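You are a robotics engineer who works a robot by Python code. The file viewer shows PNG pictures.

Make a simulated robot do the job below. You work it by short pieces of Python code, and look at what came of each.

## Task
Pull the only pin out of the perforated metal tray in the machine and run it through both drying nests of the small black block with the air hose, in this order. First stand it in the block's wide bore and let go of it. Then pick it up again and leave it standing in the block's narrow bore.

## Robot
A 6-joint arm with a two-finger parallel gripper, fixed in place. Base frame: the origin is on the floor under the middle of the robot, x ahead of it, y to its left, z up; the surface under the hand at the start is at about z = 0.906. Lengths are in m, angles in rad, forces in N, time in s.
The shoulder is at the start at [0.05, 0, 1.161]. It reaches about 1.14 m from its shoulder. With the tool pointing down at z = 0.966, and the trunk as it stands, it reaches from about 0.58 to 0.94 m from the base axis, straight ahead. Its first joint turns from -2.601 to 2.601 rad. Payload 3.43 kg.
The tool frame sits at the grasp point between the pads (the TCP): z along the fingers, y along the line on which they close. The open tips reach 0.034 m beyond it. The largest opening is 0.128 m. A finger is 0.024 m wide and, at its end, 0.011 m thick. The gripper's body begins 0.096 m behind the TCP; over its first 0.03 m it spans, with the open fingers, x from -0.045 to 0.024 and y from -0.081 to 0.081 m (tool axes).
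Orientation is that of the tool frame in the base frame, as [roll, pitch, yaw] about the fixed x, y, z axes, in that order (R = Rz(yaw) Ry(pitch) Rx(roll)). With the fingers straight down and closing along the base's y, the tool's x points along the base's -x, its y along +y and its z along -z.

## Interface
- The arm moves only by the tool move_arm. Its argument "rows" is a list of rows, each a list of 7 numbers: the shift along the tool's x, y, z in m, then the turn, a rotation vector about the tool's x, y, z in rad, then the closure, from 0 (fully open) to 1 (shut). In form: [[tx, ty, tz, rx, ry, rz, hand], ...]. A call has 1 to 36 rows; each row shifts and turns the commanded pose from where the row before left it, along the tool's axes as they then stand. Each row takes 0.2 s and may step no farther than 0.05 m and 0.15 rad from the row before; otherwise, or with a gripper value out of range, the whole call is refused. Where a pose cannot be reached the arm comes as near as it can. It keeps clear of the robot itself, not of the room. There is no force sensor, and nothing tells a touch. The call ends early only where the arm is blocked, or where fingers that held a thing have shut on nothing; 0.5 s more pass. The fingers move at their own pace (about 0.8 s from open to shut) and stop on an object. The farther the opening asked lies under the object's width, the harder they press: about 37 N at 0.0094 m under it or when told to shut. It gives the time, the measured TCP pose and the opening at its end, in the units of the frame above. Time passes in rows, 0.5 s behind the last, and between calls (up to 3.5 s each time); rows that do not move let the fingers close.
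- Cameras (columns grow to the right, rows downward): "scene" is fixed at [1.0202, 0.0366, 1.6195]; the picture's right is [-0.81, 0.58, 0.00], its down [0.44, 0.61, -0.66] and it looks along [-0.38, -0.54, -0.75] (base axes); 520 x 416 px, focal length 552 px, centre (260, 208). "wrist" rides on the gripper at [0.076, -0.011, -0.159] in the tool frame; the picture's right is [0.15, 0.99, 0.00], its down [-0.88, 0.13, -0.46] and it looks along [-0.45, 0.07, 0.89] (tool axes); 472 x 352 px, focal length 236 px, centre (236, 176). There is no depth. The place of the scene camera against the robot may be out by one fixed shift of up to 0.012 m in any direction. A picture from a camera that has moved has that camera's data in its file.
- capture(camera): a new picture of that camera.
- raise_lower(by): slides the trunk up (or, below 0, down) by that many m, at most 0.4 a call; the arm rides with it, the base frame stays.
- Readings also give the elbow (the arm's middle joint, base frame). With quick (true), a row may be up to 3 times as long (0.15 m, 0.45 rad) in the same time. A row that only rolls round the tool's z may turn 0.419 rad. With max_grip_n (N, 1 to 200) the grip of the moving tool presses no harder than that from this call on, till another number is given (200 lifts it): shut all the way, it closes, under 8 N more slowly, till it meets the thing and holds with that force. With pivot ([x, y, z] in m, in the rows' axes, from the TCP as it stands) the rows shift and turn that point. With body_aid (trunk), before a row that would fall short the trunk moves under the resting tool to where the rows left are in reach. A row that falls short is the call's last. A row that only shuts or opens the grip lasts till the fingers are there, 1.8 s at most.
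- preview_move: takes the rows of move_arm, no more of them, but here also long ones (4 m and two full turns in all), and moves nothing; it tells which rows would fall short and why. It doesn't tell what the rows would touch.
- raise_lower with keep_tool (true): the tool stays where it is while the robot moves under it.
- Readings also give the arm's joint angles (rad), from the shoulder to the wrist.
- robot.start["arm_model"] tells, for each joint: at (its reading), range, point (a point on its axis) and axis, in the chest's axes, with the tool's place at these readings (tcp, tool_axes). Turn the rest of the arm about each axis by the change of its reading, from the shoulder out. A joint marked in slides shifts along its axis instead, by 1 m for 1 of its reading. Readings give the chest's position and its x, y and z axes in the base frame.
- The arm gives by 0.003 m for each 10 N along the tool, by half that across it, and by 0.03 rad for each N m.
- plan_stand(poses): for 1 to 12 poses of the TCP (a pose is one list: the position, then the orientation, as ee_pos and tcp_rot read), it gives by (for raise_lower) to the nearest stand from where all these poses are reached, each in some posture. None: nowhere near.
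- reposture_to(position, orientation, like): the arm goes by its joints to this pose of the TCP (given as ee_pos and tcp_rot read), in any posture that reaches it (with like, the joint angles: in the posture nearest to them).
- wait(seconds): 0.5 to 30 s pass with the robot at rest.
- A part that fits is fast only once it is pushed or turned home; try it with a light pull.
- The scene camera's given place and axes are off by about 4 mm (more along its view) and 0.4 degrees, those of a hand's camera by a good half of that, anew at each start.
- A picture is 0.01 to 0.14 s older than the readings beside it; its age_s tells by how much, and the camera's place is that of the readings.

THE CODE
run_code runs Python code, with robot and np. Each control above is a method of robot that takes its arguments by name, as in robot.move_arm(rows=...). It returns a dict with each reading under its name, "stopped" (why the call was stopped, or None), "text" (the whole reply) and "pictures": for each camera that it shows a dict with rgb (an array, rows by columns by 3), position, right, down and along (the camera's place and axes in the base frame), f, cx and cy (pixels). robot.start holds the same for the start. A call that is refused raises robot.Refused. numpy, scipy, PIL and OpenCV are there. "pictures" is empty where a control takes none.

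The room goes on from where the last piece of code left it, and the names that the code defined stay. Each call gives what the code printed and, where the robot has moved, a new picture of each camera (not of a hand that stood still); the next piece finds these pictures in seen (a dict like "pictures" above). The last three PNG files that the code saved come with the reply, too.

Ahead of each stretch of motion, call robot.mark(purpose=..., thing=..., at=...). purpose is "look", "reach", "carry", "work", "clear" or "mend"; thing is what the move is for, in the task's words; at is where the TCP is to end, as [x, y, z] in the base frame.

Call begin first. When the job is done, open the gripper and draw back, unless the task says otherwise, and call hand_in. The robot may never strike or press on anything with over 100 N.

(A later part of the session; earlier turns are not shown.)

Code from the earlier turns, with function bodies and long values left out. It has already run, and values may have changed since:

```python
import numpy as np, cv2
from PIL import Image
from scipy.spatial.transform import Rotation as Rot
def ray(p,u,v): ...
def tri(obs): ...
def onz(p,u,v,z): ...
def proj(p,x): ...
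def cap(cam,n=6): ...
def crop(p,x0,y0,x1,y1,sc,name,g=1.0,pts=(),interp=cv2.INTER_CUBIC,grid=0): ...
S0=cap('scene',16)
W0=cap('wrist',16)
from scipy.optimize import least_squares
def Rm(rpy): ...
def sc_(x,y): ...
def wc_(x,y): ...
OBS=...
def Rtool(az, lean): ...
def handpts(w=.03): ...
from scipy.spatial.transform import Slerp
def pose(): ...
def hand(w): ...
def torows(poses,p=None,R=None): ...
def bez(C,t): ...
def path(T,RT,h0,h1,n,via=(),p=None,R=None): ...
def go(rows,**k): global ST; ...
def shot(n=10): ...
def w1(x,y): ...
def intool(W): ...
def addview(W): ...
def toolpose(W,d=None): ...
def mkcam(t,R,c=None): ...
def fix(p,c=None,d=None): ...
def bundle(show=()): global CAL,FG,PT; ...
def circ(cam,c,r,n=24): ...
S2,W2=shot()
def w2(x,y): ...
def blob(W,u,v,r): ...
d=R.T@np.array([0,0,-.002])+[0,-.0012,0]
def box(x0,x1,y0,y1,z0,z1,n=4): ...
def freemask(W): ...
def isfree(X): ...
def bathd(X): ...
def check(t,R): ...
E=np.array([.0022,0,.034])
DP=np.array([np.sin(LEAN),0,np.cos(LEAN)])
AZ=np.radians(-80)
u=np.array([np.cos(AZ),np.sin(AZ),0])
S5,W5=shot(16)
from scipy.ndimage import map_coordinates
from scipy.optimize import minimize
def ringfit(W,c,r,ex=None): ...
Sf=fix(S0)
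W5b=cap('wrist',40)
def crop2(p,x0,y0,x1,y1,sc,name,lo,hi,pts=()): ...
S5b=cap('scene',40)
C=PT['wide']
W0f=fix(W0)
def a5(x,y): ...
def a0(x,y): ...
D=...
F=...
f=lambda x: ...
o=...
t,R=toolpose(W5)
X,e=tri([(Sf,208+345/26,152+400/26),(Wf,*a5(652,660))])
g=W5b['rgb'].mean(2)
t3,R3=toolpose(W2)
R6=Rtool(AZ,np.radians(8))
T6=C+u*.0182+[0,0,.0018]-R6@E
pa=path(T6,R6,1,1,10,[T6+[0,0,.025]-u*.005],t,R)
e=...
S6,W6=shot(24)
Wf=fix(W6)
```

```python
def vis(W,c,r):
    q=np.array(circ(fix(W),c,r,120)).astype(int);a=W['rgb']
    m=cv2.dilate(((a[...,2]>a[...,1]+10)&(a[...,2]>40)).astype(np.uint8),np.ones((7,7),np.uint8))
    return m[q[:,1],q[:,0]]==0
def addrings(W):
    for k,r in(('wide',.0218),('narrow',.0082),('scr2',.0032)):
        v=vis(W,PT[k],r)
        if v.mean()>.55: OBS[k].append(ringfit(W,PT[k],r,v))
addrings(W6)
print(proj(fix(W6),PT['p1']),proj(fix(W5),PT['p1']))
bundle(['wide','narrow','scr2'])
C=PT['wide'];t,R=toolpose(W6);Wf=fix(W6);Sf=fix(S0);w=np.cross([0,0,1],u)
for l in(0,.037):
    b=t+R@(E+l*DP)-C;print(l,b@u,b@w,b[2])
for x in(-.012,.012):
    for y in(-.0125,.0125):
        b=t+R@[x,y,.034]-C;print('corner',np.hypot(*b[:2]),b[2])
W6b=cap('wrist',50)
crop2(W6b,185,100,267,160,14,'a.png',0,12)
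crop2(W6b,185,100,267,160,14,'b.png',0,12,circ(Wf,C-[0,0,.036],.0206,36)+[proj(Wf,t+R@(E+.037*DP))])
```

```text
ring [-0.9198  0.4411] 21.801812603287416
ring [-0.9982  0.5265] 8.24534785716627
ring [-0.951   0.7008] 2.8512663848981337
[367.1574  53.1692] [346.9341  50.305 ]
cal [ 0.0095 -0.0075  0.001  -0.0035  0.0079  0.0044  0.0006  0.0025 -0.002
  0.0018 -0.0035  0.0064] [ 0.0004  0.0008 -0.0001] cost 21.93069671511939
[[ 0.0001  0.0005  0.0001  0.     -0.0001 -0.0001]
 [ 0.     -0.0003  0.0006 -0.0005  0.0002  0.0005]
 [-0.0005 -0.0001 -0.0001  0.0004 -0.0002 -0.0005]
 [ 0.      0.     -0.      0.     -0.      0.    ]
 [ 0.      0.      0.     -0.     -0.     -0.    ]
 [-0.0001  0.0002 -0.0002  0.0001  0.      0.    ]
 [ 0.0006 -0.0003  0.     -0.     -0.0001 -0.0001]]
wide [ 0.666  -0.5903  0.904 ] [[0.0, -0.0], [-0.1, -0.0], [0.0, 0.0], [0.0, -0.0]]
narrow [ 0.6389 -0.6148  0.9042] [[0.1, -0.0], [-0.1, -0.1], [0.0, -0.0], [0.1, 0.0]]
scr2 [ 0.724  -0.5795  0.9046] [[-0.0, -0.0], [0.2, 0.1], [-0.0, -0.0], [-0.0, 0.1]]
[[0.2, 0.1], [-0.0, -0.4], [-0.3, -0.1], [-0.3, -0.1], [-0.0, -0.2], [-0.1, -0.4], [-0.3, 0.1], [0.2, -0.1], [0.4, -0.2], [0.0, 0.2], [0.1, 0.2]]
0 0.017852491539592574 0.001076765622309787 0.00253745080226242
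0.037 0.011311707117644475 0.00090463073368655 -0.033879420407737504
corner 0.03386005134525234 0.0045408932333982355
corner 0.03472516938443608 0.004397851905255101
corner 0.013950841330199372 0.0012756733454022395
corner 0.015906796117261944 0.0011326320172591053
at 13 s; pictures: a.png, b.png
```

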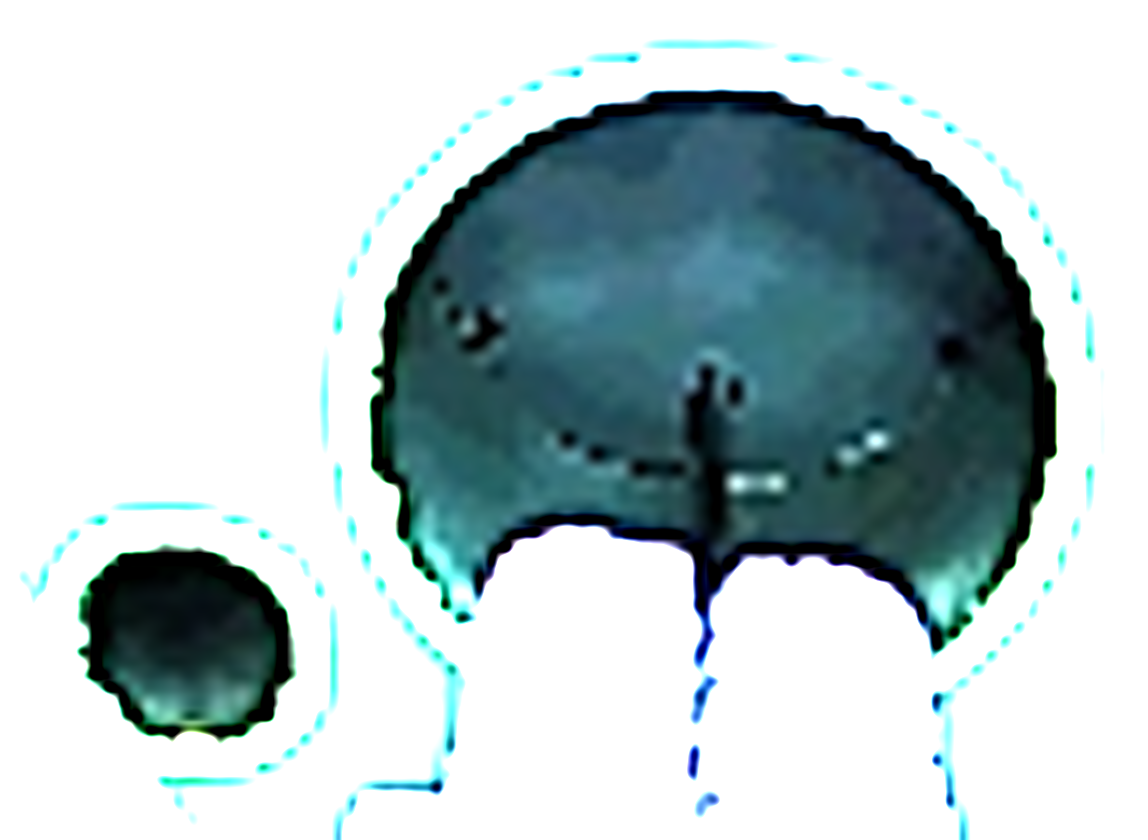

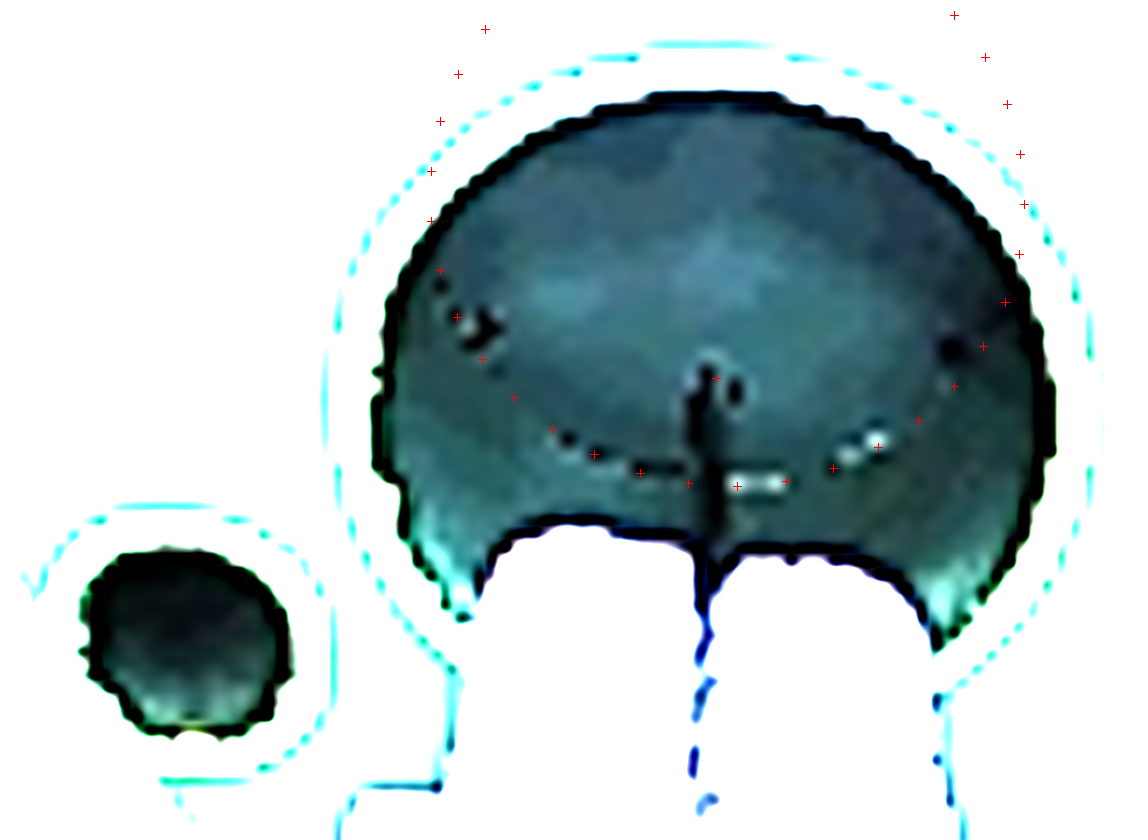

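```python
dw=u*.0008-w*.0007+[0,0,-.0017]
robot.mark(purpose='carry',thing="the pin, to stand in the block's wide bore",at=(t+dw).tolist())
go([[*(R.T@dw),0,0,0,1]])
robot.mark(purpose='clear',thing="let go of the pin in the wide bore",at=(t+dw).tolist())
go([[0,0,0,0,0,0,hand(.007)],[*(R.T@[0,0,.001]),0,0,0,hand(.016)]])
S7,W7=shot(24);addview(W7);print(W7['tm'])
crop(W7,190,100,280,180,12,'a.png',.45)
crop(S7,190,130,270,210,11,'b.png',.5)
```

```text
clock: 13.9
ee_pos: [0.67, -0.6061, 0.9385]
tcp_rot: [-3.137, 0.136, 1.742]
gripper_width: 0.0018
joint angles: [0.75, 1.597, 0.0, 0.321, -0.086, -1.492, 0.653]
elbow: [0.5929, -0.5039, 1.1801]
joints allow a turn about the tool's z of: [2.269, -3.665]
trunk travel left (down, up): [-0.636, 0.074]
chest position: [-0.0, 0.0007, 1.1606]
chest axes: [[1.0, 0.0001, 0.0002], [-0.0001, 1.0, -0.0001], [-0.0002, 0.0001, 1.0]]
clock: 15.1
ee_pos: [0.6687, -0.6062, 0.9416]
tcp_rot: [3.141, 0.135, 1.742]
gripper_width: 0.0159
joint angles: [0.752, 1.599, 0.0, 0.321, -0.08, -1.491, 0.651]
elbow: [0.5906, -0.5062, 1.1821]
joints allow a turn about the tool's z of: [2.269, -3.665]
trunk travel left (down, up): [-0.636, 0.074]
chest position: [0.0001, 0.0009, 1.1606]
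chest axes: [[1.0, 0.0001, 0.0001], [-0.0001, 1.0, -0.0003], [-0.0001, 0.0003, 1.0]]
[ 0.6696 -0.6059  0.941 ]
at 15 s; pictures: scene, wrist, a.png, b.png
```

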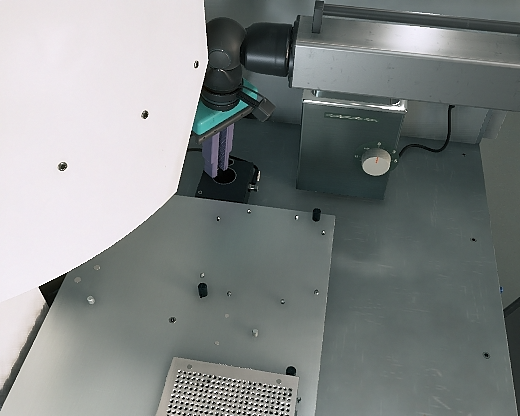

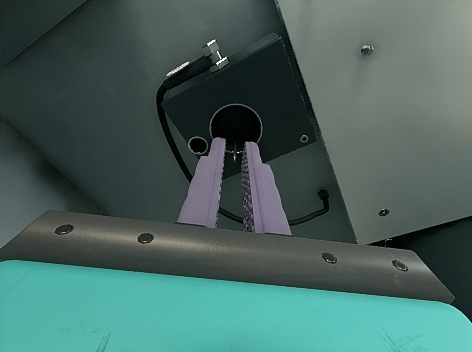

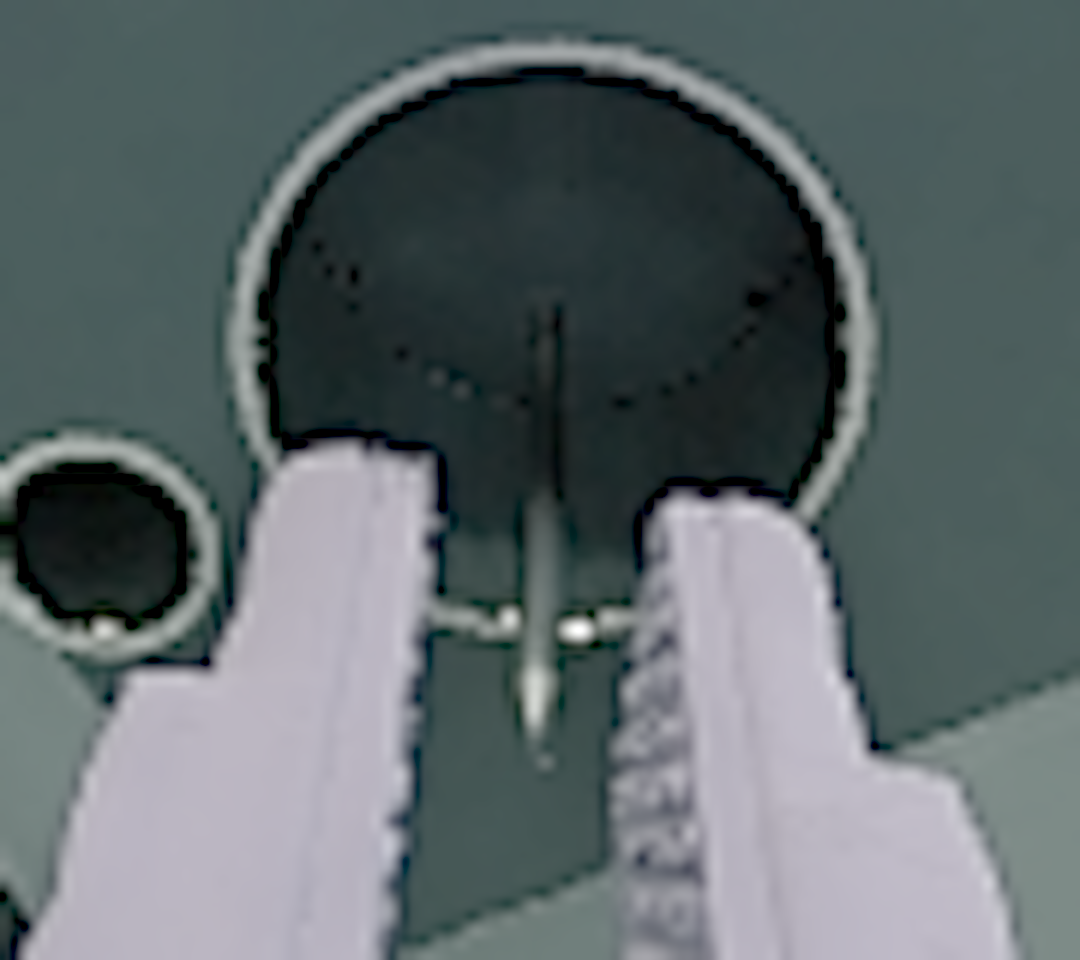

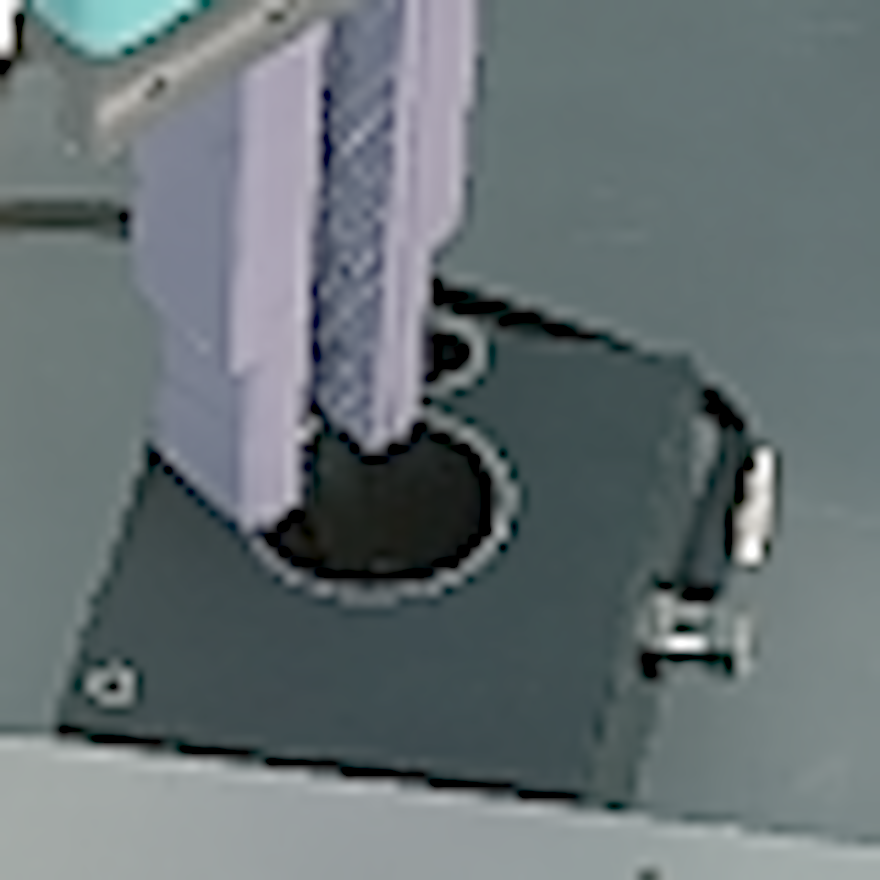

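```python
addrings(W7);bundle(['wide'])
C=PT['wide'];t,R=toolpose(W7);Wf=fix(W7)
print('exit',[(t+R@E-C)@k for k in(u,w,[0,0,1])])
def rel(X):return np.array([(X-C)@u,(X-C)@w,(X-C)[2]])
print('foot',rel(onz(Wf,190+546/12,100+308/12,C[2]-.036)),'tip',rel(onz(Wf,190+538/12,100+765/12,C[2]+.0185)),'cone',rel(onz(Wf,190+538/12,100+675/12,C[2]+.0075)))
T8=t+[0,0,.025]
robot.mark(purpose='clear',thing="let go of the pin in the wide bore",at=T8.tolist())
go(torows(path(T8,R,hand(.016),hand(.034),4,p=t,R=R),t,R))
ST=robot.wait(seconds=1.0)
S8,W8=shot(24);addview(W8);print(W8['tm'])
crop(W8,190,90,280,170,12,'a.png',.45)
crop(S8,190,130,270,210,11,'b.png',.5)
```

```text
ring [-0.1403 -0.2053] 21.86275741886557
ring [-0.3392 -0.3719] 8.28369974815044
ring [ 0.069  -0.1276] 2.752434923827248
cal [ 0.0097 -0.0074  0.0008 -0.0039  0.0083  0.0043  0.0006  0.0026 -0.002
  0.0021 -0.0034  0.0065] [ 0.0004  0.0008 -0.0001] cost 22.37214311622438
[[ 0.      0.0005  0.0002  0.     -0.0001 -0.0001]
 [-0.     -0.0003  0.0006 -0.0006  0.0002  0.0005]
 [-0.0006 -0.0001 -0.0001  0.0004 -0.0002 -0.0005]
 [-0.      0.     -0.      0.      0.      0.    ]
 [-0.      0.      0.      0.      0.      0.    ]
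 [-0.0002  0.0002 -0.0001  0.      0.0001  0.    ]
 [ 0.0005 -0.0003  0.0002 -0.     -0.0001 -0.0001]
 [ 0.0001  0.     -0.0003  0.     -0.     -0.    ]]
wide [ 0.6659 -0.5902  0.9042] [[0.0, 0.0], [-0.1, 0.0], [0.0, 0.0], [0.0, -0.0], [-0.0, 0.0]]
[[0.2, 0.1], [-0.0, -0.4], [-0.3, -0.1], [-0.3, -0.1], [-0.0, -0.2], [-0.1, -0.4], [-0.3, 0.1], [0.2, -0.1], [0.4, -0.2], [0.0, 0.2], [0.1, 0.2]]
exit [np.float64(0.01846209710548911), np.float64(0.001060969424779792), np.float64(0.002483771270834212)]
foot [ 0.0114  0.0004 -0.036 ] tip [0.022  0.0024 0.0185] cone [0.0212 0.0021 0.0075]
clock: 16.7
ee_pos: [0.6686, -0.6055, 0.964]
tcp_rot: [-3.138, 0.14, 1.742]
gripper_width: 0.0346
joint angles: [0.749, 1.627, 0.0, 0.319, -0.087, -1.517, 0.651]
elbow: [0.5937, -0.503, 1.2013]
joints allow a turn about the tool's z of: [2.269, -3.665]
trunk travel left (down, up): [-0.636, 0.074]
chest position: [0.0001, 0.0006, 1.1606]
chest axes: [[1.0, 0.0001, 0.0001], [-0.0001, 1.0, 0.0], [-0.0001, 0.0, 1.0]]
[ 0.6698 -0.6054  0.9635]
at 18 s; pictures: scene, wrist, a.png, b.png
```

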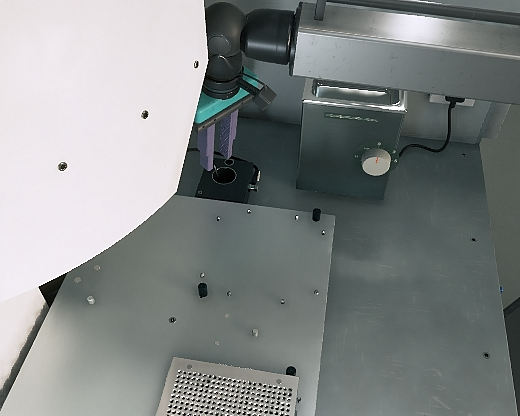

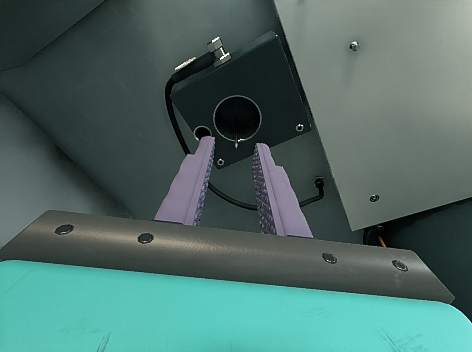

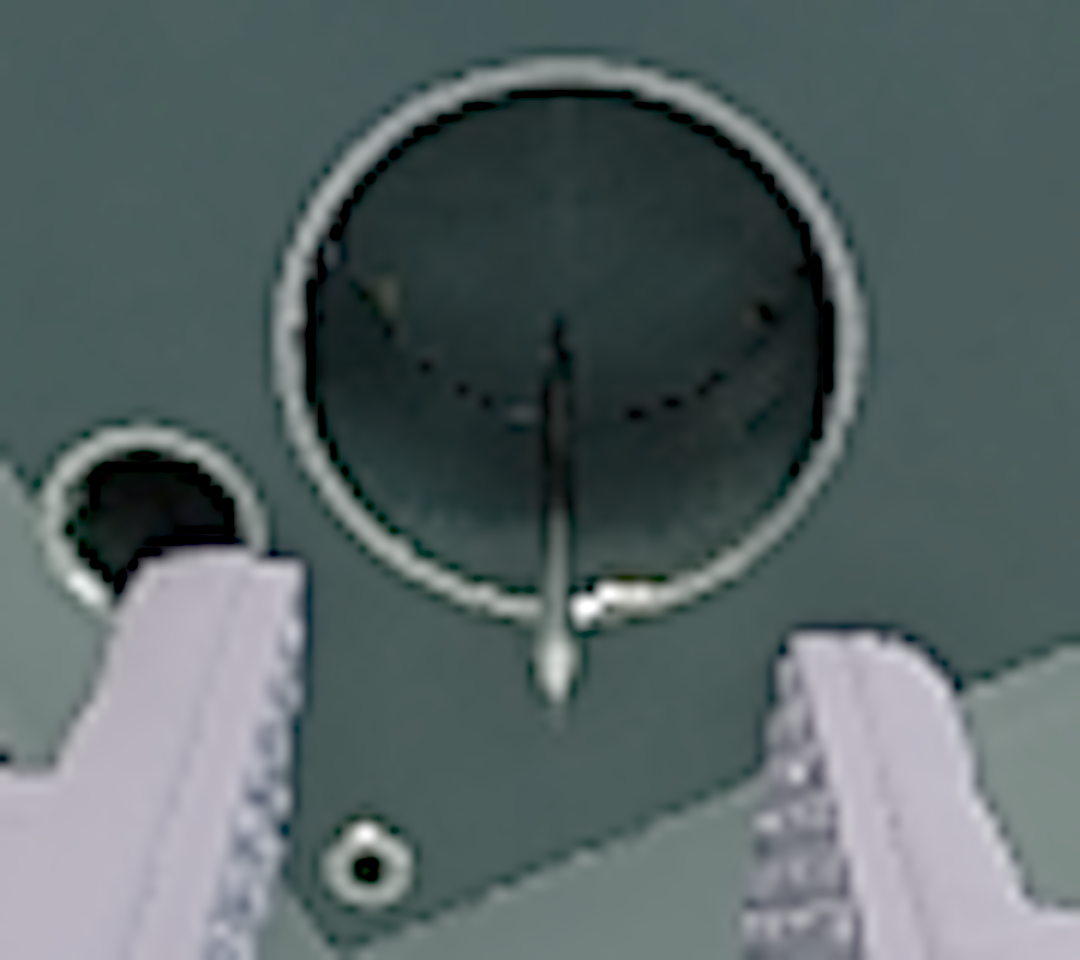

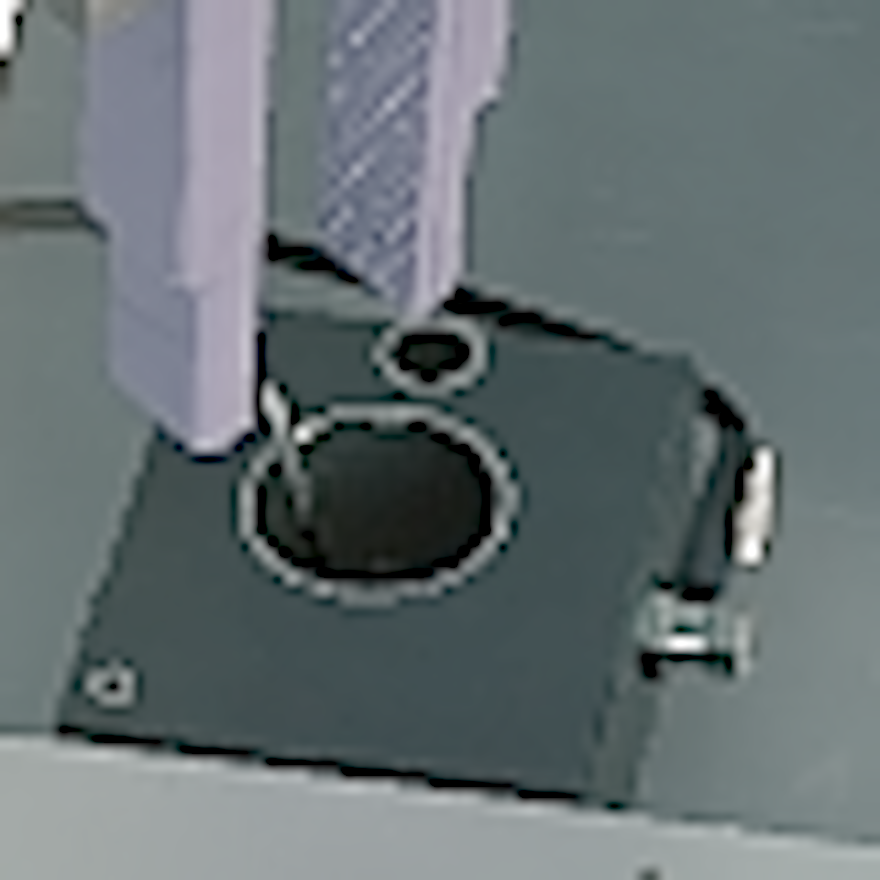

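```python
addrings(W8);OBS['scr1'].append((W8,190+368/12,90+868/12));bundle(['wide','narrow','scr1'])
C=PT['wide'];t,R=toolpose(W8);Wf=fix(W8);Sf=fix(S0)
foot=onz(Wf,190+558/12,90+320/12,C[2]-.036)
cone,e=tri([(Wf,190+556/12,90+665/12),(Sf,190+272/11,130+400/11)])
print('foot',rel(foot),'cone',rel(cone),e,'cone from W7/W8',rel(onz(fix(W7),190+537/12,100+692/12,cone[2])),rel(onz(Wf,190+556/12,90+665/12,cone[2])))
ax=(cone-foot)/np.linalg.norm(cone-foot);print('tilt',np.degrees(np.arctan2(ax@u,ax[2])),np.degrees(np.arctan2(ax@w,ax[2])))
G=foot+ax*(.036+.002)/ax[2];print(rel(G))
T9=G-R@E;print(T9,T9-t)
```

```text
ring [0.6027 0.4975] 21.71307697095844
ring [0.5525 0.8257] 7.982793382770586
ring [0.3642 0.563 ] 2.8306442926503315
cal [ 0.0094 -0.0076  0.0009 -0.0036  0.0078  0.0044  0.0006  0.0025 -0.0019
  0.0019 -0.0037  0.0065] [ 0.0004  0.0008 -0.0001] cost 23.347379645277954
[[ 0.0001  0.0005  0.0001  0.     -0.0001 -0.    ]
 [ 0.     -0.0003  0.0006 -0.0005  0.0002  0.0005]
 [-0.0005 -0.0001 -0.0001  0.0004 -0.0002 -0.0005]
 [-0.      0.     -0.      0.      0.      0.    ]
 [ 0.      0.      0.      0.      0.     -0.    ]
 [-0.0001  0.0004 -0.0002  0.0001  0.      0.    ]
 [ 0.0006 -0.0002  0.0001 -0.     -0.0001 -0.0001]
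 [ 0.0003  0.0001 -0.0004  0.     -0.     -0.0001]
 [-0.0004 -0.0003  0.0003 -0.0001  0.0001  0.0001]]
wide [ 0.6661 -0.5902  0.904 ] [[0.0, 0.0], [-0.1, -0.0], [0.0, 0.0], [0.0, -0.0], [0.0, 0.0], [-0.0, -0.1]]
narrow [ 0.6389 -0.6146  0.9044] [[0.1, -0.0], [-0.1, -0.1], [-0.0, -0.1], [0.0, -0.0], [0.1, -0.1], [-0.0, 0.1]]
scr1 [ 0.664  -0.6396  0.9047] [[0.1, 0.1], [-0.0, 0.1], [-0.0, 0.0]]
[[0.2, 0.1], [-0.0, -0.4], [-0.3, -0.1], [-0.3, -0.1], [0.0, -0.2], [-0.1, -0.4], [-0.3, 0.1], [0.2, -0.1], [0.4, -0.3], [0.0, 0.2], [0.1, 0.2]]
foot [ 0.0112 -0.     -0.036 ] cone [0.0218 0.0024 0.01  ] [0.0004, 0.0004] cone from W7/W8 [0.0211 0.002  0.01  ] [0.0214 0.0023 0.01  ]
tilt 13.04300784889053 3.0646041236421016
[0.02  0.002 0.002]
[ 0.6712 -0.607   0.94  ] [ 0.0018 -0.0012 -0.0237]
at 18 s; pictures: none, as the robot has not moved
```

```python
robot.mark(purpose='reach',thing="the pin in the block's wide bore",at=T9.tolist())
pa=path(T9-[0,0,.0003],R,1,1,5,p=t,R=R)
pa=[(q,Q,hand(wd)) for (q,Q,h),wd in zip(pa,(.026,.018,.012,.012,.012))]
rows=torows(pa,t,R)+[[0,0,0,0,0,0,1]]
go(rows,max_grip_n=15)
S9,W9=shot(24);addview(W9);print(W9['tm'])
addrings(W9);bundle(['wide'])
C=PT['wide'];t,R=toolpose(W9);print('exit',rel(t+R@E))
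crop(W9,190,100,280,180,12,'a.png',.4)
```

```text
clock: 19.8
ee_pos: [0.6696, -0.6079, 0.9405]
tcp_rot: [-3.14, 0.14, 1.742]
gripper_width: 0.0015
joint angles: [0.75, 1.599, 0.0, 0.321, -0.087, -1.489, 0.651]
elbow: [0.5903, -0.5053, 1.182]
joints allow a turn about the tool's z of: [2.269, -3.665]
trunk travel left (down, up): [-0.636, 0.074]
chest position: [0.0001, 0.0006, 1.1606]
chest axes: [[1.0, 0.0, 0.0001], [0.0, 1.0, 0.0], [-0.0001, 0.0, 1.0]]
[ 0.67   -0.6075  0.9407]
ring [-0.1711  0.3411] 21.86957905704244
ring [-0.2007  0.3872] 8.196366195461717
ring [-0.1082  0.5384] 2.839152502665023
cal [ 0.0095 -0.0076  0.0008 -0.0036  0.0079  0.0042  0.0006  0.0025 -0.0019
  0.0018 -0.0036  0.0066] [ 0.0004  0.0008 -0.0001] cost 23.756917254844968
[[ 0.0001  0.0006  0.0001  0.     -0.0002 -0.    ]
 [-0.     -0.0003  0.0006 -0.0005  0.0002  0.0005]
 [-0.0005 -0.0001 -0.0001  0.0004 -0.0002 -0.0005]
 [ 0.     -0.      0.      0.      0.      0.    ]
 [ 0.     -0.     -0.      0.      0.     -0.    ]
 [-0.0001  0.0004 -0.0002  0.0001  0.      0.    ]
 [ 0.0006 -0.0001  0.0001  0.     -0.0001 -0.0001]
 [ 0.0002  0.0002 -0.0004  0.     -0.     -0.    ]
 [-0.0004 -0.0003  0.0003 -0.0001  0.0001  0.0001]
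 [ 0.0001 -0.0003 -0.     -0.     -0.     -0.0001]]
wide [ 0.6661 -0.5901  0.9041] [[0.0, -0.0], [-0.1, -0.0], [0.0, 0.0], [0.0, -0.0], [-0.0, 0.0], [-0.1, -0.1], [0.0, -0.1]]
[[0.2, 0.1], [-0.0, -0.4], [-0.3, -0.1], [-0.3, -0.1], [-0.0, -0.2], [-0.1, -0.4], [-0.3, 0.1], [0.2, -0.1], [0.4, -0.3], [0.0, 0.2], [0.1, 0.2]]
exit [0.0207 0.0009 0.0026]
at 20 s; pictures: scene, wrist, a.png
```

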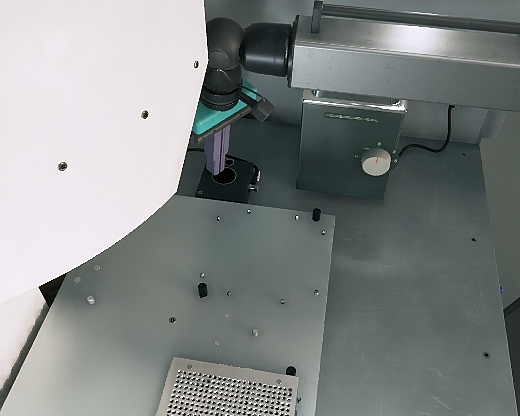

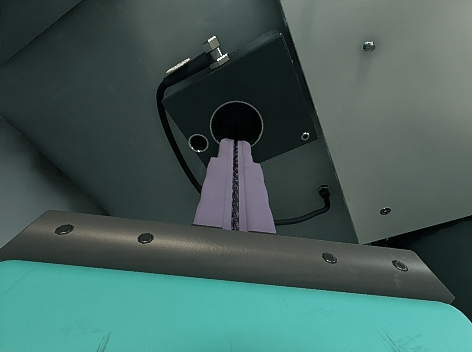

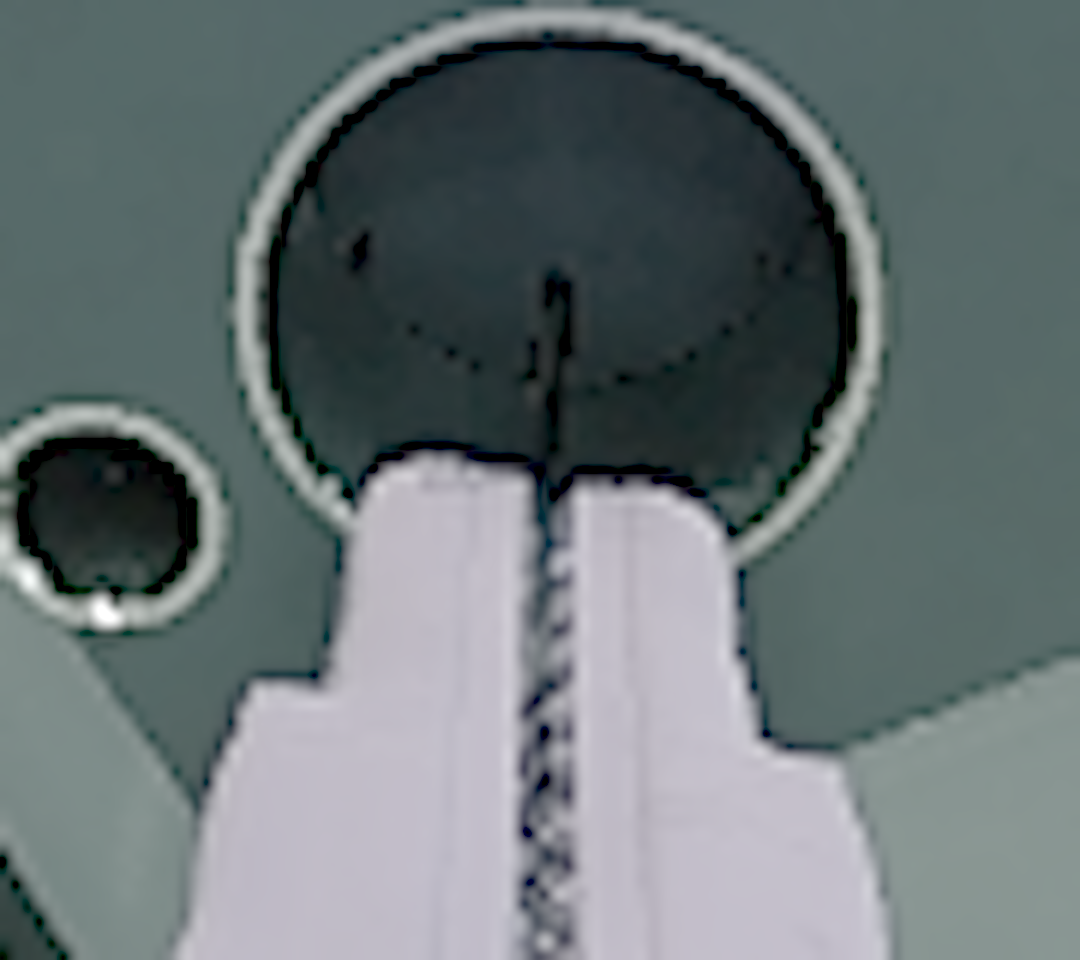

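```python
Wf=fix(W9)
foot=onz(Wf,190+557/12,100+278/12,C[2]-.036);print(rel(foot))
FT=R.T@(foot-t);E2=R.T@(C+u*.02+w*.0009+[0,0,.0025]-t);print(FT,E2,np.degrees(np.arctan2(*(FT-E2)[[0,2]])))
N=PT['narrow'].copy();AZ2=np.radians(-92);u2=np.array([np.cos(AZ2),np.sin(AZ2),0]);w2_=np.cross([0,0,1],u2)
R10=Rtool(AZ2,np.radians(15))
Fend=N+[0,0,.010]
ctrl=[foot,foot+[0,0,.045]-u*.003,foot+[0,0,.06],Fend+[0,0,.012],Fend]
sl=Slerp([0,1],Rot.from_matrix([R,R10]));pa=[];n=12
for i in range(1,n+1):
    a=i/n;a=a*a*(3-2*a);Q=sl(a*a*(3-2*a)).as_matrix();f_=bez(ctrl,a);pa.append((f_-Q@FT,Q,1))
    print(round(np.linalg.norm((f_-C)[:2]),4),round(f_[2]-C[2],4),check(*pa[-1][:2]))
rows=torows(pa,t,R)
txt=robot.preview_move(rows=rows)['text'];print(txt)
ok=all(np.linalg.norm((q+Q@FT-C)[:2])<.016 or (q+Q@FT-C)[2]>.007 for q,Q,h in pa)
if ok and 'every row' in txt:
    robot.mark(purpose='carry',thing="the pin, to the block's narrow bore",at=(pa[-1][0]-[0,0,.046]).tolist())
    go(rows)
    S10,W10=shot(30);addview(W10);print(W10['tm'],pa[-1][0])
    crop(W10,205,85,305,165,11,'a.png',.45)
    crop(S10,205,130,255,180,20,'b.png',.5)
```

```text
[ 0.0112  0.0006 -0.036 ]
[ 0.017  -0.0002  0.0709] [0.0029 0.     0.034 ] 20.916248886451655
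0.011 -0.0325 (5, np.float64(0.067))
0.0105 -0.0236 (7, np.float64(0.069))
0.0102 -0.0121 (8, np.float64(0.07))
0.0105 -0.0005 (9, np.float64(0.069))
0.0121 0.0089 (9, np.float64(0.065))
0.0159 0.0152 (5, np.float64(0.061))
0.0217 0.0181 (1, np.float64(0.056))
0.0279 0.0181 (0, np.float64(0.051))
0.0329 0.0162 (0, np.float64(0.047))
0.0356 0.0135 (0, np.float64(0.045))
0.0364 0.0112 (0, np.float64(0.044))
0.0365 0.0103 (0, np.float64(0.044))
every row is in reach
clock: 22.6
ee_pos: [0.6393, -0.6132, 0.9862]
tcp_rot: [-3.135, 0.258, 1.541]
gripper_width: 0.0018
joint angles: [0.749, 1.649, 0.0, 0.291, -0.197, -1.484, 0.853]
elbow: [0.5704, -0.4837, 1.2154]
joints allow a turn about the tool's z of: [2.094, -3.84]
trunk travel left (down, up): [-0.636, 0.074]
chest position: [0.0001, 0.0006, 1.1606]
chest axes: [[1.0, 0.0, 0.0001], [0.0, 1.0, 0.0], [-0.0001, 0.0, 1.0]]
[ 0.639  -0.613   0.9867] [ 0.6392 -0.6126  0.9872]
at 23 s; pictures: scene, wrist, a.png, b.png
```

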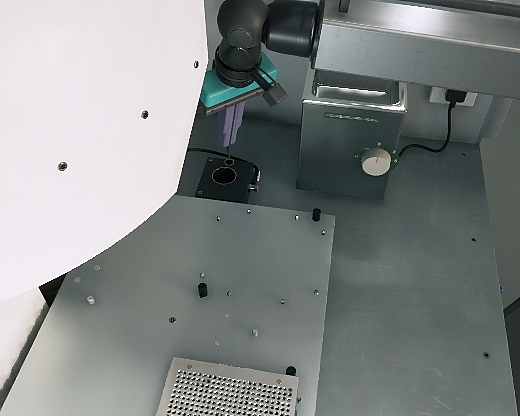

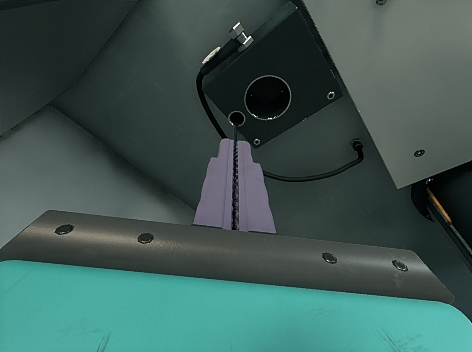

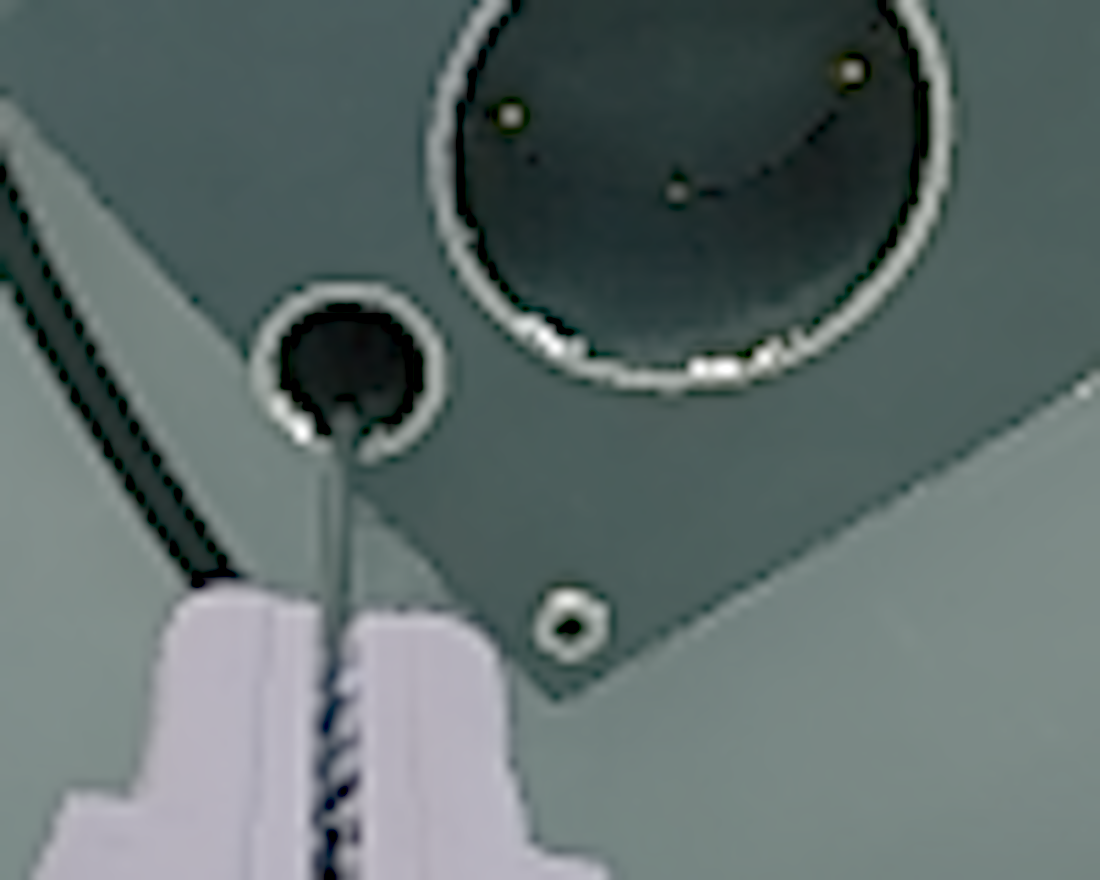

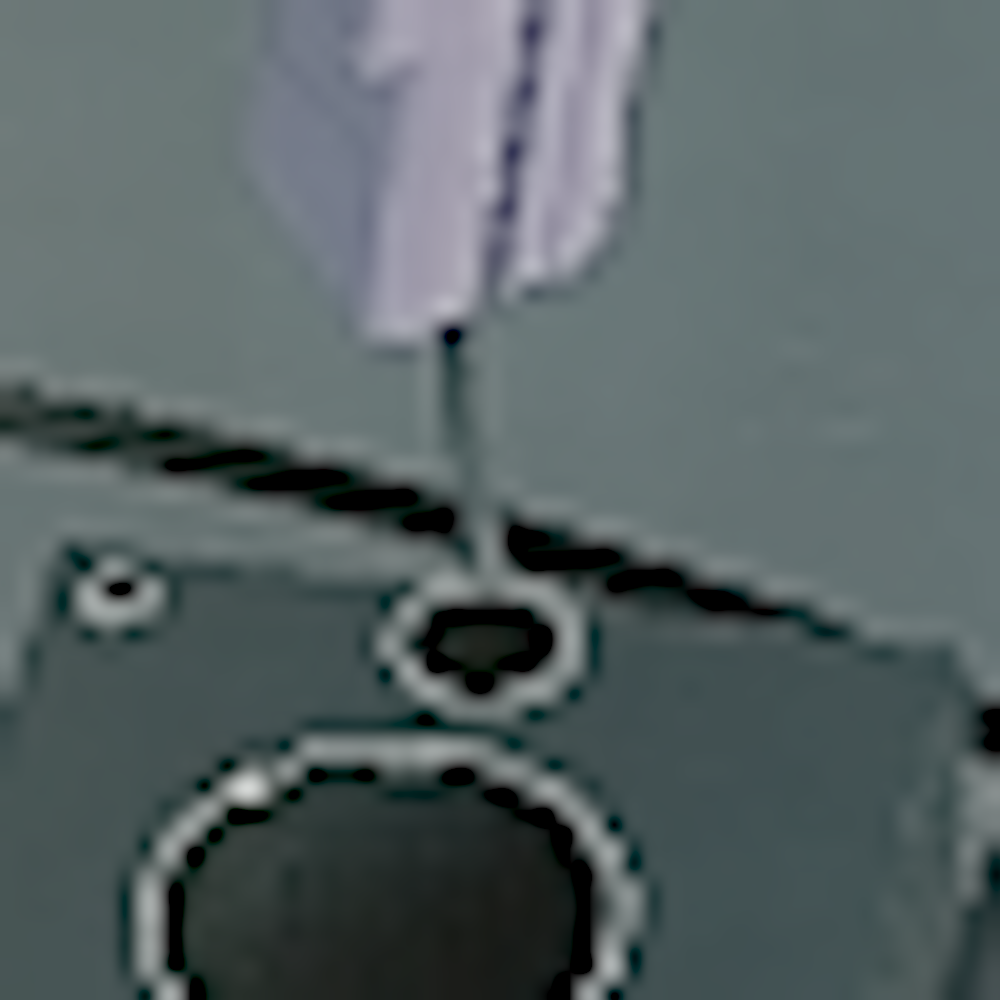

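```python
addrings(W10);OBS['scr1'].append((W10,205+571/11,85+626/11));bundle(['wide','narrow'])
N=PT['narrow'].copy();t,R=toolpose(W10);Wf=fix(W10);Sf=fix(S0)
def reln(X):return np.array([(X-N)@u2,(X-N)@w2_,(X-N)[2]])
print('foot',reln(t+R@FT),(proj(Wf,t+R@FT)-[205,85])*11,(proj(Sf,t+R@FT)-[205,130])*20)
R11=Rtool(AZ2,np.radians(13))
T11=N+[0,0,-.0355]-R11@FT
pa=path(T11,R11,1,1,9,p=t,R=R)
for q,Q,h in pa: print(reln(q+Q@FT),reln(q+Q@E2),reln(q+Q@[.012,0,.034])[2].round(4),check(q,Q))
if np.linalg.norm(reln(t+R@FT)[:2])<.003:
    robot.mark(purpose='carry',thing="the pin, to stand in the block's narrow bore",at=T11.tolist())
    go(torows(pa,t,R))
    S11,W11=shot(24);addview(W11);print(W11['tm'],T11)
    addrings(W11);bundle(['narrow']);N=PT['narrow'].copy();t,R=toolpose(W11)
    print('foot',reln(t+R@FT),'exit',reln(t+R@E2))
    crop(W11,200,95,300,175,11,'a.png',.45)
    crop(S11,205,130,255,180,20,'b.png',.5)
```

```text
ring [-0.6471 -0.3901] 21.71149650786621
ring [-0.5317 -0.2724] 8.119670265721194
ring [-0.8419 -0.4253] 2.825948462433669
cal [ 0.0098 -0.0078  0.0009 -0.0033  0.0084  0.0042  0.0006  0.0024 -0.0021
  0.0014 -0.0033  0.0066] [ 0.0004  0.0008 -0.0001] cost 24.75236043527604
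[[ 0.0001  0.0005  0.0001  0.     -0.0002 -0.0001]
 [-0.     -0.0003  0.0006 -0.0005  0.0002  0.0005]
 [-0.0005 -0.     -0.0001  0.0004 -0.0002 -0.0005]
 [-0.     -0.      0.     -0.     -0.      0.    ]
 [-0.      0.      0.     -0.     -0.      0.    ]
 [-0.0002  0.0003 -0.0002  0.0001  0.0001  0.    ]
 [ 0.0005 -0.0002  0.0001 -0.     -0.0001 -0.0001]
 [ 0.0001  0.0001 -0.0005  0.     -0.     -0.    ]
 [-0.0006 -0.0003  0.0002 -0.0001  0.0001  0.    ]
 [ 0.     -0.0004 -0.0001 -0.     -0.     -0.0001]
 [ 0.0005  0.0004  0.0002  0.     -0.0001  0.0001]]
wide [ 0.6659 -0.5902  0.904 ] [[-0.0, -0.0], [-0.1, -0.0], [0.0, 0.0], [0.0, -0.0], [-0.0, 0.0], [-0.1, -0.1], [0.0, -0.0], [-0.0, -0.0]]
narrow [ 0.6388 -0.6145  0.9044] [[0.1, -0.1], [-0.1, -0.1], [-0.0, -0.1], [0.0, -0.0], [0.1, -0.1], [-0.0, 0.1], [0.1, -0.0], [-0.1, 0.0]]
[[0.2, 0.1], [-0.0, -0.4], [-0.3, -0.1], [-0.3, -0.1], [-0.0, -0.2], [-0.1, -0.4], [-0.3, 0.1], [0.2, -0.1], [0.4, -0.3], [0.0, 0.2], [0.2, 0.2]]
foot [-0.0003 -0.      0.0096] [345.4383 420.1296] [484.9597 567.8053]
[-0.0003 -0.      0.0081] [0.004  0.0005 0.0474] 0.045 (0, np.float64(0.044))
[-0.0003 -0.      0.0039] [0.0041 0.0005 0.0432] 0.0409 (0, np.float64(0.045))
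[-0.0002 -0.     -0.0021] [0.0043 0.0004 0.0372] 0.0349 (0, np.float64(0.043))
[-0.0002 -0.     -0.0092] [0.0045 0.0004 0.03  ] 0.0278 (0, np.float64(0.043))
[-0.0001 -0.     -0.0167] [0.0048 0.0004 0.0225] 0.0203 (0, np.float64(0.042))
[-0.0001 -0.     -0.0238] [0.005  0.0003 0.0154] 0.0132 (0, np.float64(0.041))
[-0.     -0.     -0.0298] [0.0052 0.0003 0.0093] 0.0073 (0, np.float64(0.041))
[-0.    -0.    -0.034] [0.0054 0.0003 0.0052] 0.0031 (0, np.float64(0.041))
[ 0.      0.     -0.0355] [0.0054 0.0003 0.0036] 0.0016 (0, np.float64(0.041))
clock: 24.7
ee_pos: [0.6398, -0.6154, 0.9417]
tcp_rot: [3.14, 0.232, 1.54]
gripper_width: 0.0018
joint angles: [0.757, 1.595, 0.0, 0.295, -0.171, -1.443, 0.853]
elbow: [0.5675, -0.4929, 1.1753]
joints allow a turn about the tool's z of: [2.094, -3.84]
trunk travel left (down, up): [-0.636, 0.074]
chest position: [0.0001, 0.0006, 1.1606]
chest axes: [[1.0, 0.0, 0.0001], [0.0, 1.0, 0.0], [-0.0001, 0.0, 1.0]]
[ 0.6401 -0.6151  0.9417] [ 0.639  -0.6152  0.9418]
ring [0.8723 0.2176] 21.74843939552127
ring [0.6294 0.3627] 2.9159552310673322
cal [ 0.0098 -0.0078  0.0009 -0.0033  0.0084  0.0042  0.0005  0.0024 -0.002
  0.0013 -0.0033  0.0065] [ 0.0004  0.0008 -0.0001] cost 25.61639027253407
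[[ 0.0001  0.0005  0.0001  0.     -0.0002 -0.    ]
 [-0.     -0.0003  0.0006 -0.0006  0.0002  0.0004]
 [-0.0006 -0.     -0.0001  0.0004 -0.0002 -0.0005]
 [-0.     -0.      0.     -0.      0.     -0.    ]
 [ 0.     -0.      0.     -0.     -0.      0.    ]
 [-0.0001  0.0004 -0.0003  0.0001  0.      0.    ]
 [ 0.0006 -0.0001  0.     -0.     -0.0001 -0.    ]
 [ 0.0002  0.0002 -0.0005  0.     -0.     -0.    ]
 [-0.0005 -0.0003  0.0002 -0.0001  0.0001  0.    ]
 [ 0.0001 -0.0004 -0.0001 -0.     -0.     -0.0001]
 [ 0.0006  0.0004  0.0002  0.0001 -0.0001  0.0001]
 [-0.0006 -0.0002  0.0001 -0.     -0.     -0.0001]]
narrow [ 0.6389 -0.6145  0.9044] [[0.1, -0.1], [-0.1, -0.1], [-0.0, -0.1], [0.0, -0.0], [0.1, -0.1], [-0.0, 0.1], [0.1, -0.0], [-0.1, 0.0]]
[[0.2, 0.1], [-0.0, -0.4], [-0.3, -0.1], [-0.3, -0.2], [-0.0, -0.2], [-0.1, -0.4], [-0.3, 0.1], [0.2, -0.1], [0.4, -0.3], [0.0, 0.2], [0.1, 0.2]]
foot [ 0.0004  0.0005 -0.0356] exit [0.0057 0.0007 0.0036]
at 25 s; pictures: scene, wrist, a.png, b.png
```

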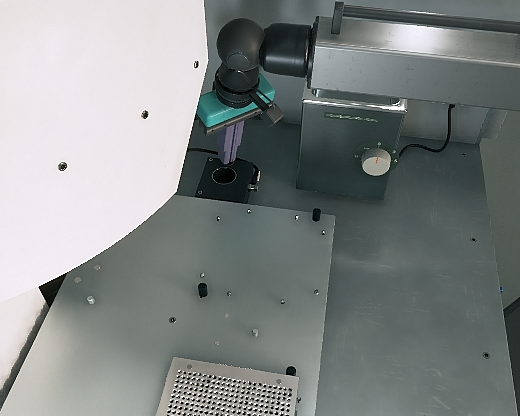

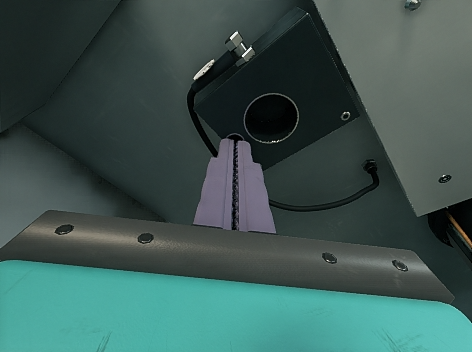

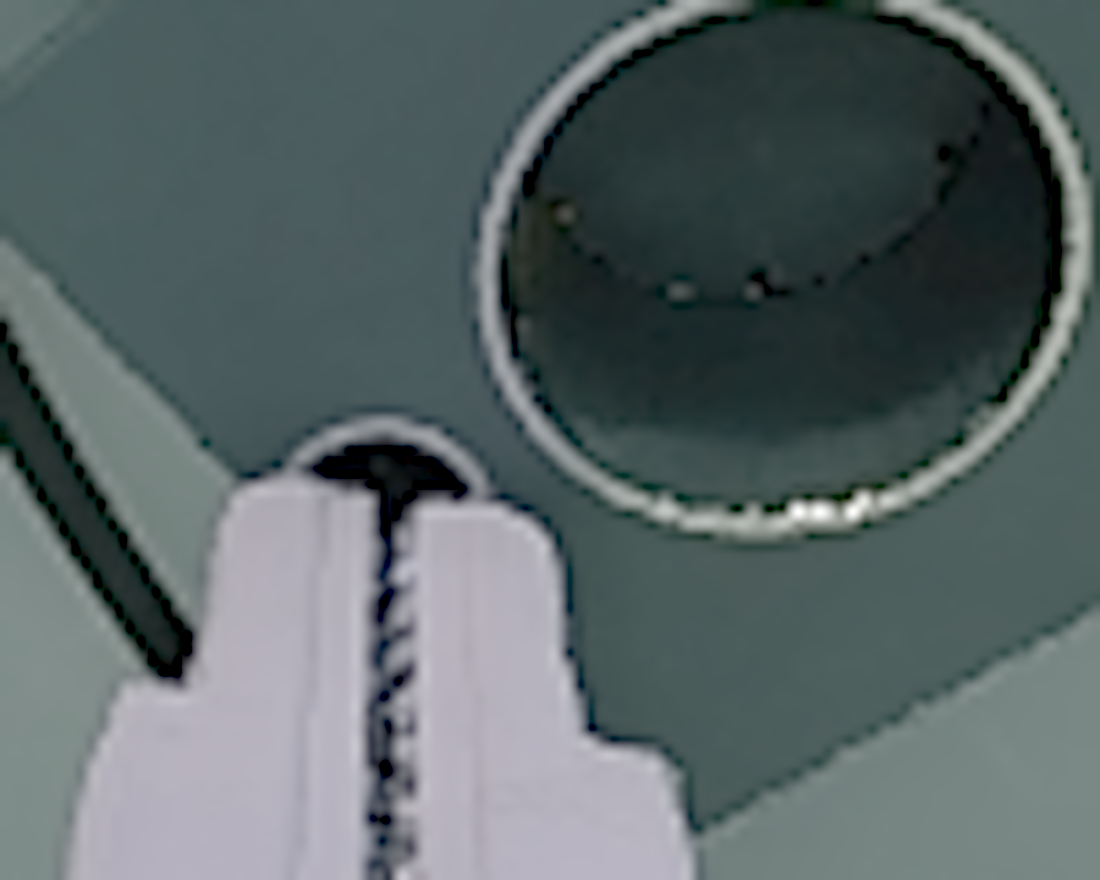

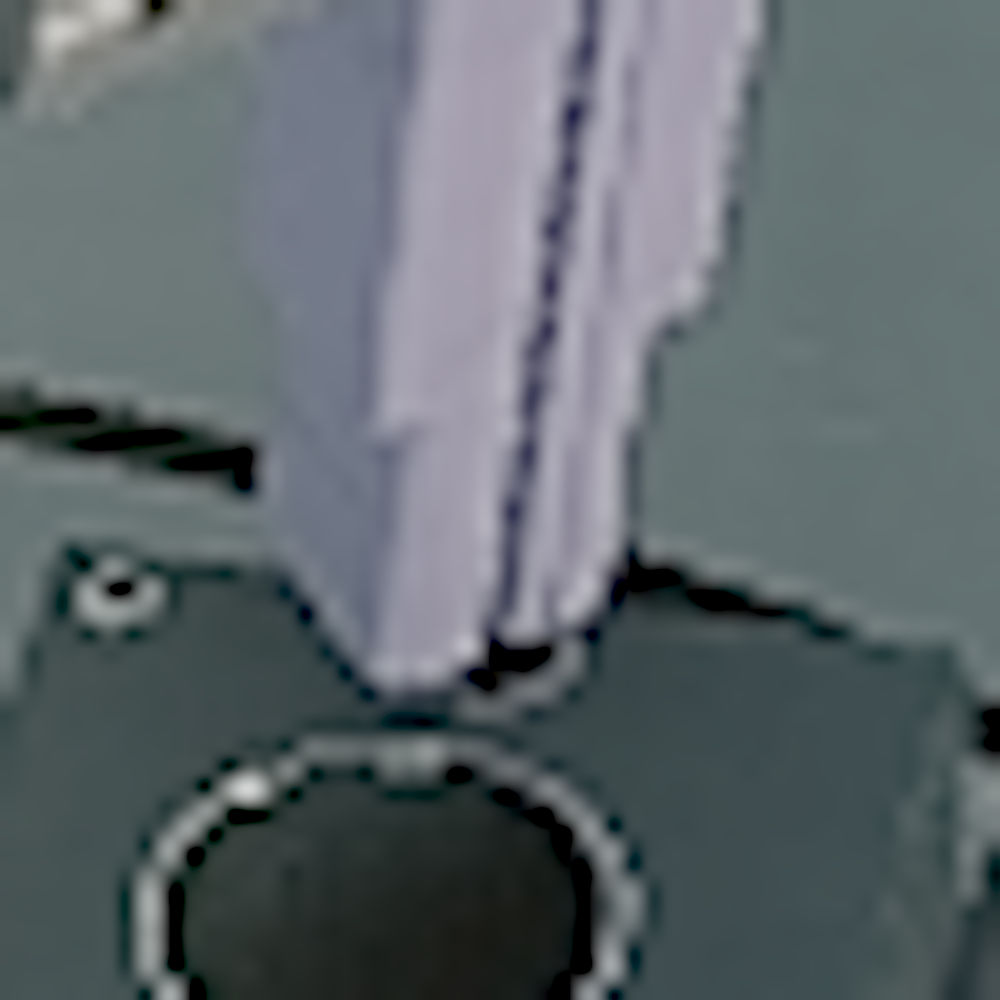

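```python
T12=t+[0,.02,.12]
pa=path(T12,R,hand(.02),0,7,p=t,R=R)
print([check(q,Q) for q,Q,h in pa])
rows=[[0,0,0,0,0,0,hand(.014)]]+torows(pa,t,R)
robot.mark(purpose='clear',thing="let go of the pin in the narrow bore",at=T12.tolist())
go(rows)
S12,W12=shot(30);addview(W12)
Wf=fix(W12);c=proj(Wf,N).astype(int);print(c)
crop(W12,c[0]-25,c[1]-35,c[0]+45,c[1]+25,15,'a.png',.45)
crop(S12,205,135,255,190,19,'b.png',.5)
dif=np.abs(S12['rgb']-S0['rgb']).max(2);Image.fromarray(np.clip(dif*4,0,255).astype(np.uint8)).resize((1040,832)).save('c.png')
```

```text
[(0, np.float64(0.041)), (0, np.float64(0.042)), (0, np.float64(0.042)), (0, np.float64(0.05)), (0, np.float64(0.066)), (1, np.float64(0.08)), (2, np.float64(0.086))]
clock: 27.1
ee_pos: [0.6403, -0.5954, 1.0616]
tcp_rot: [3.138, 0.233, 1.531]
gripper_width: 0.1277
joint angles: [0.738, 1.745, 0.0, 0.291, -0.173, -1.59, 0.855]
elbow: [0.566, -0.4727, 1.2869]
joints allow a turn about the tool's z of: [2.094, -3.84]
trunk travel left (down, up): [-0.636, 0.074]
chest position: [0.0001, 0.0006, 1.1606]
chest axes: [[1.0, 0.0, 0.0001], [0.0, 1.0, 0.0], [-0.0001, 0.0, 1.0]]
[235 106]
at 27 s; pictures: scene, wrist, a.png, b.png, c.png
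```

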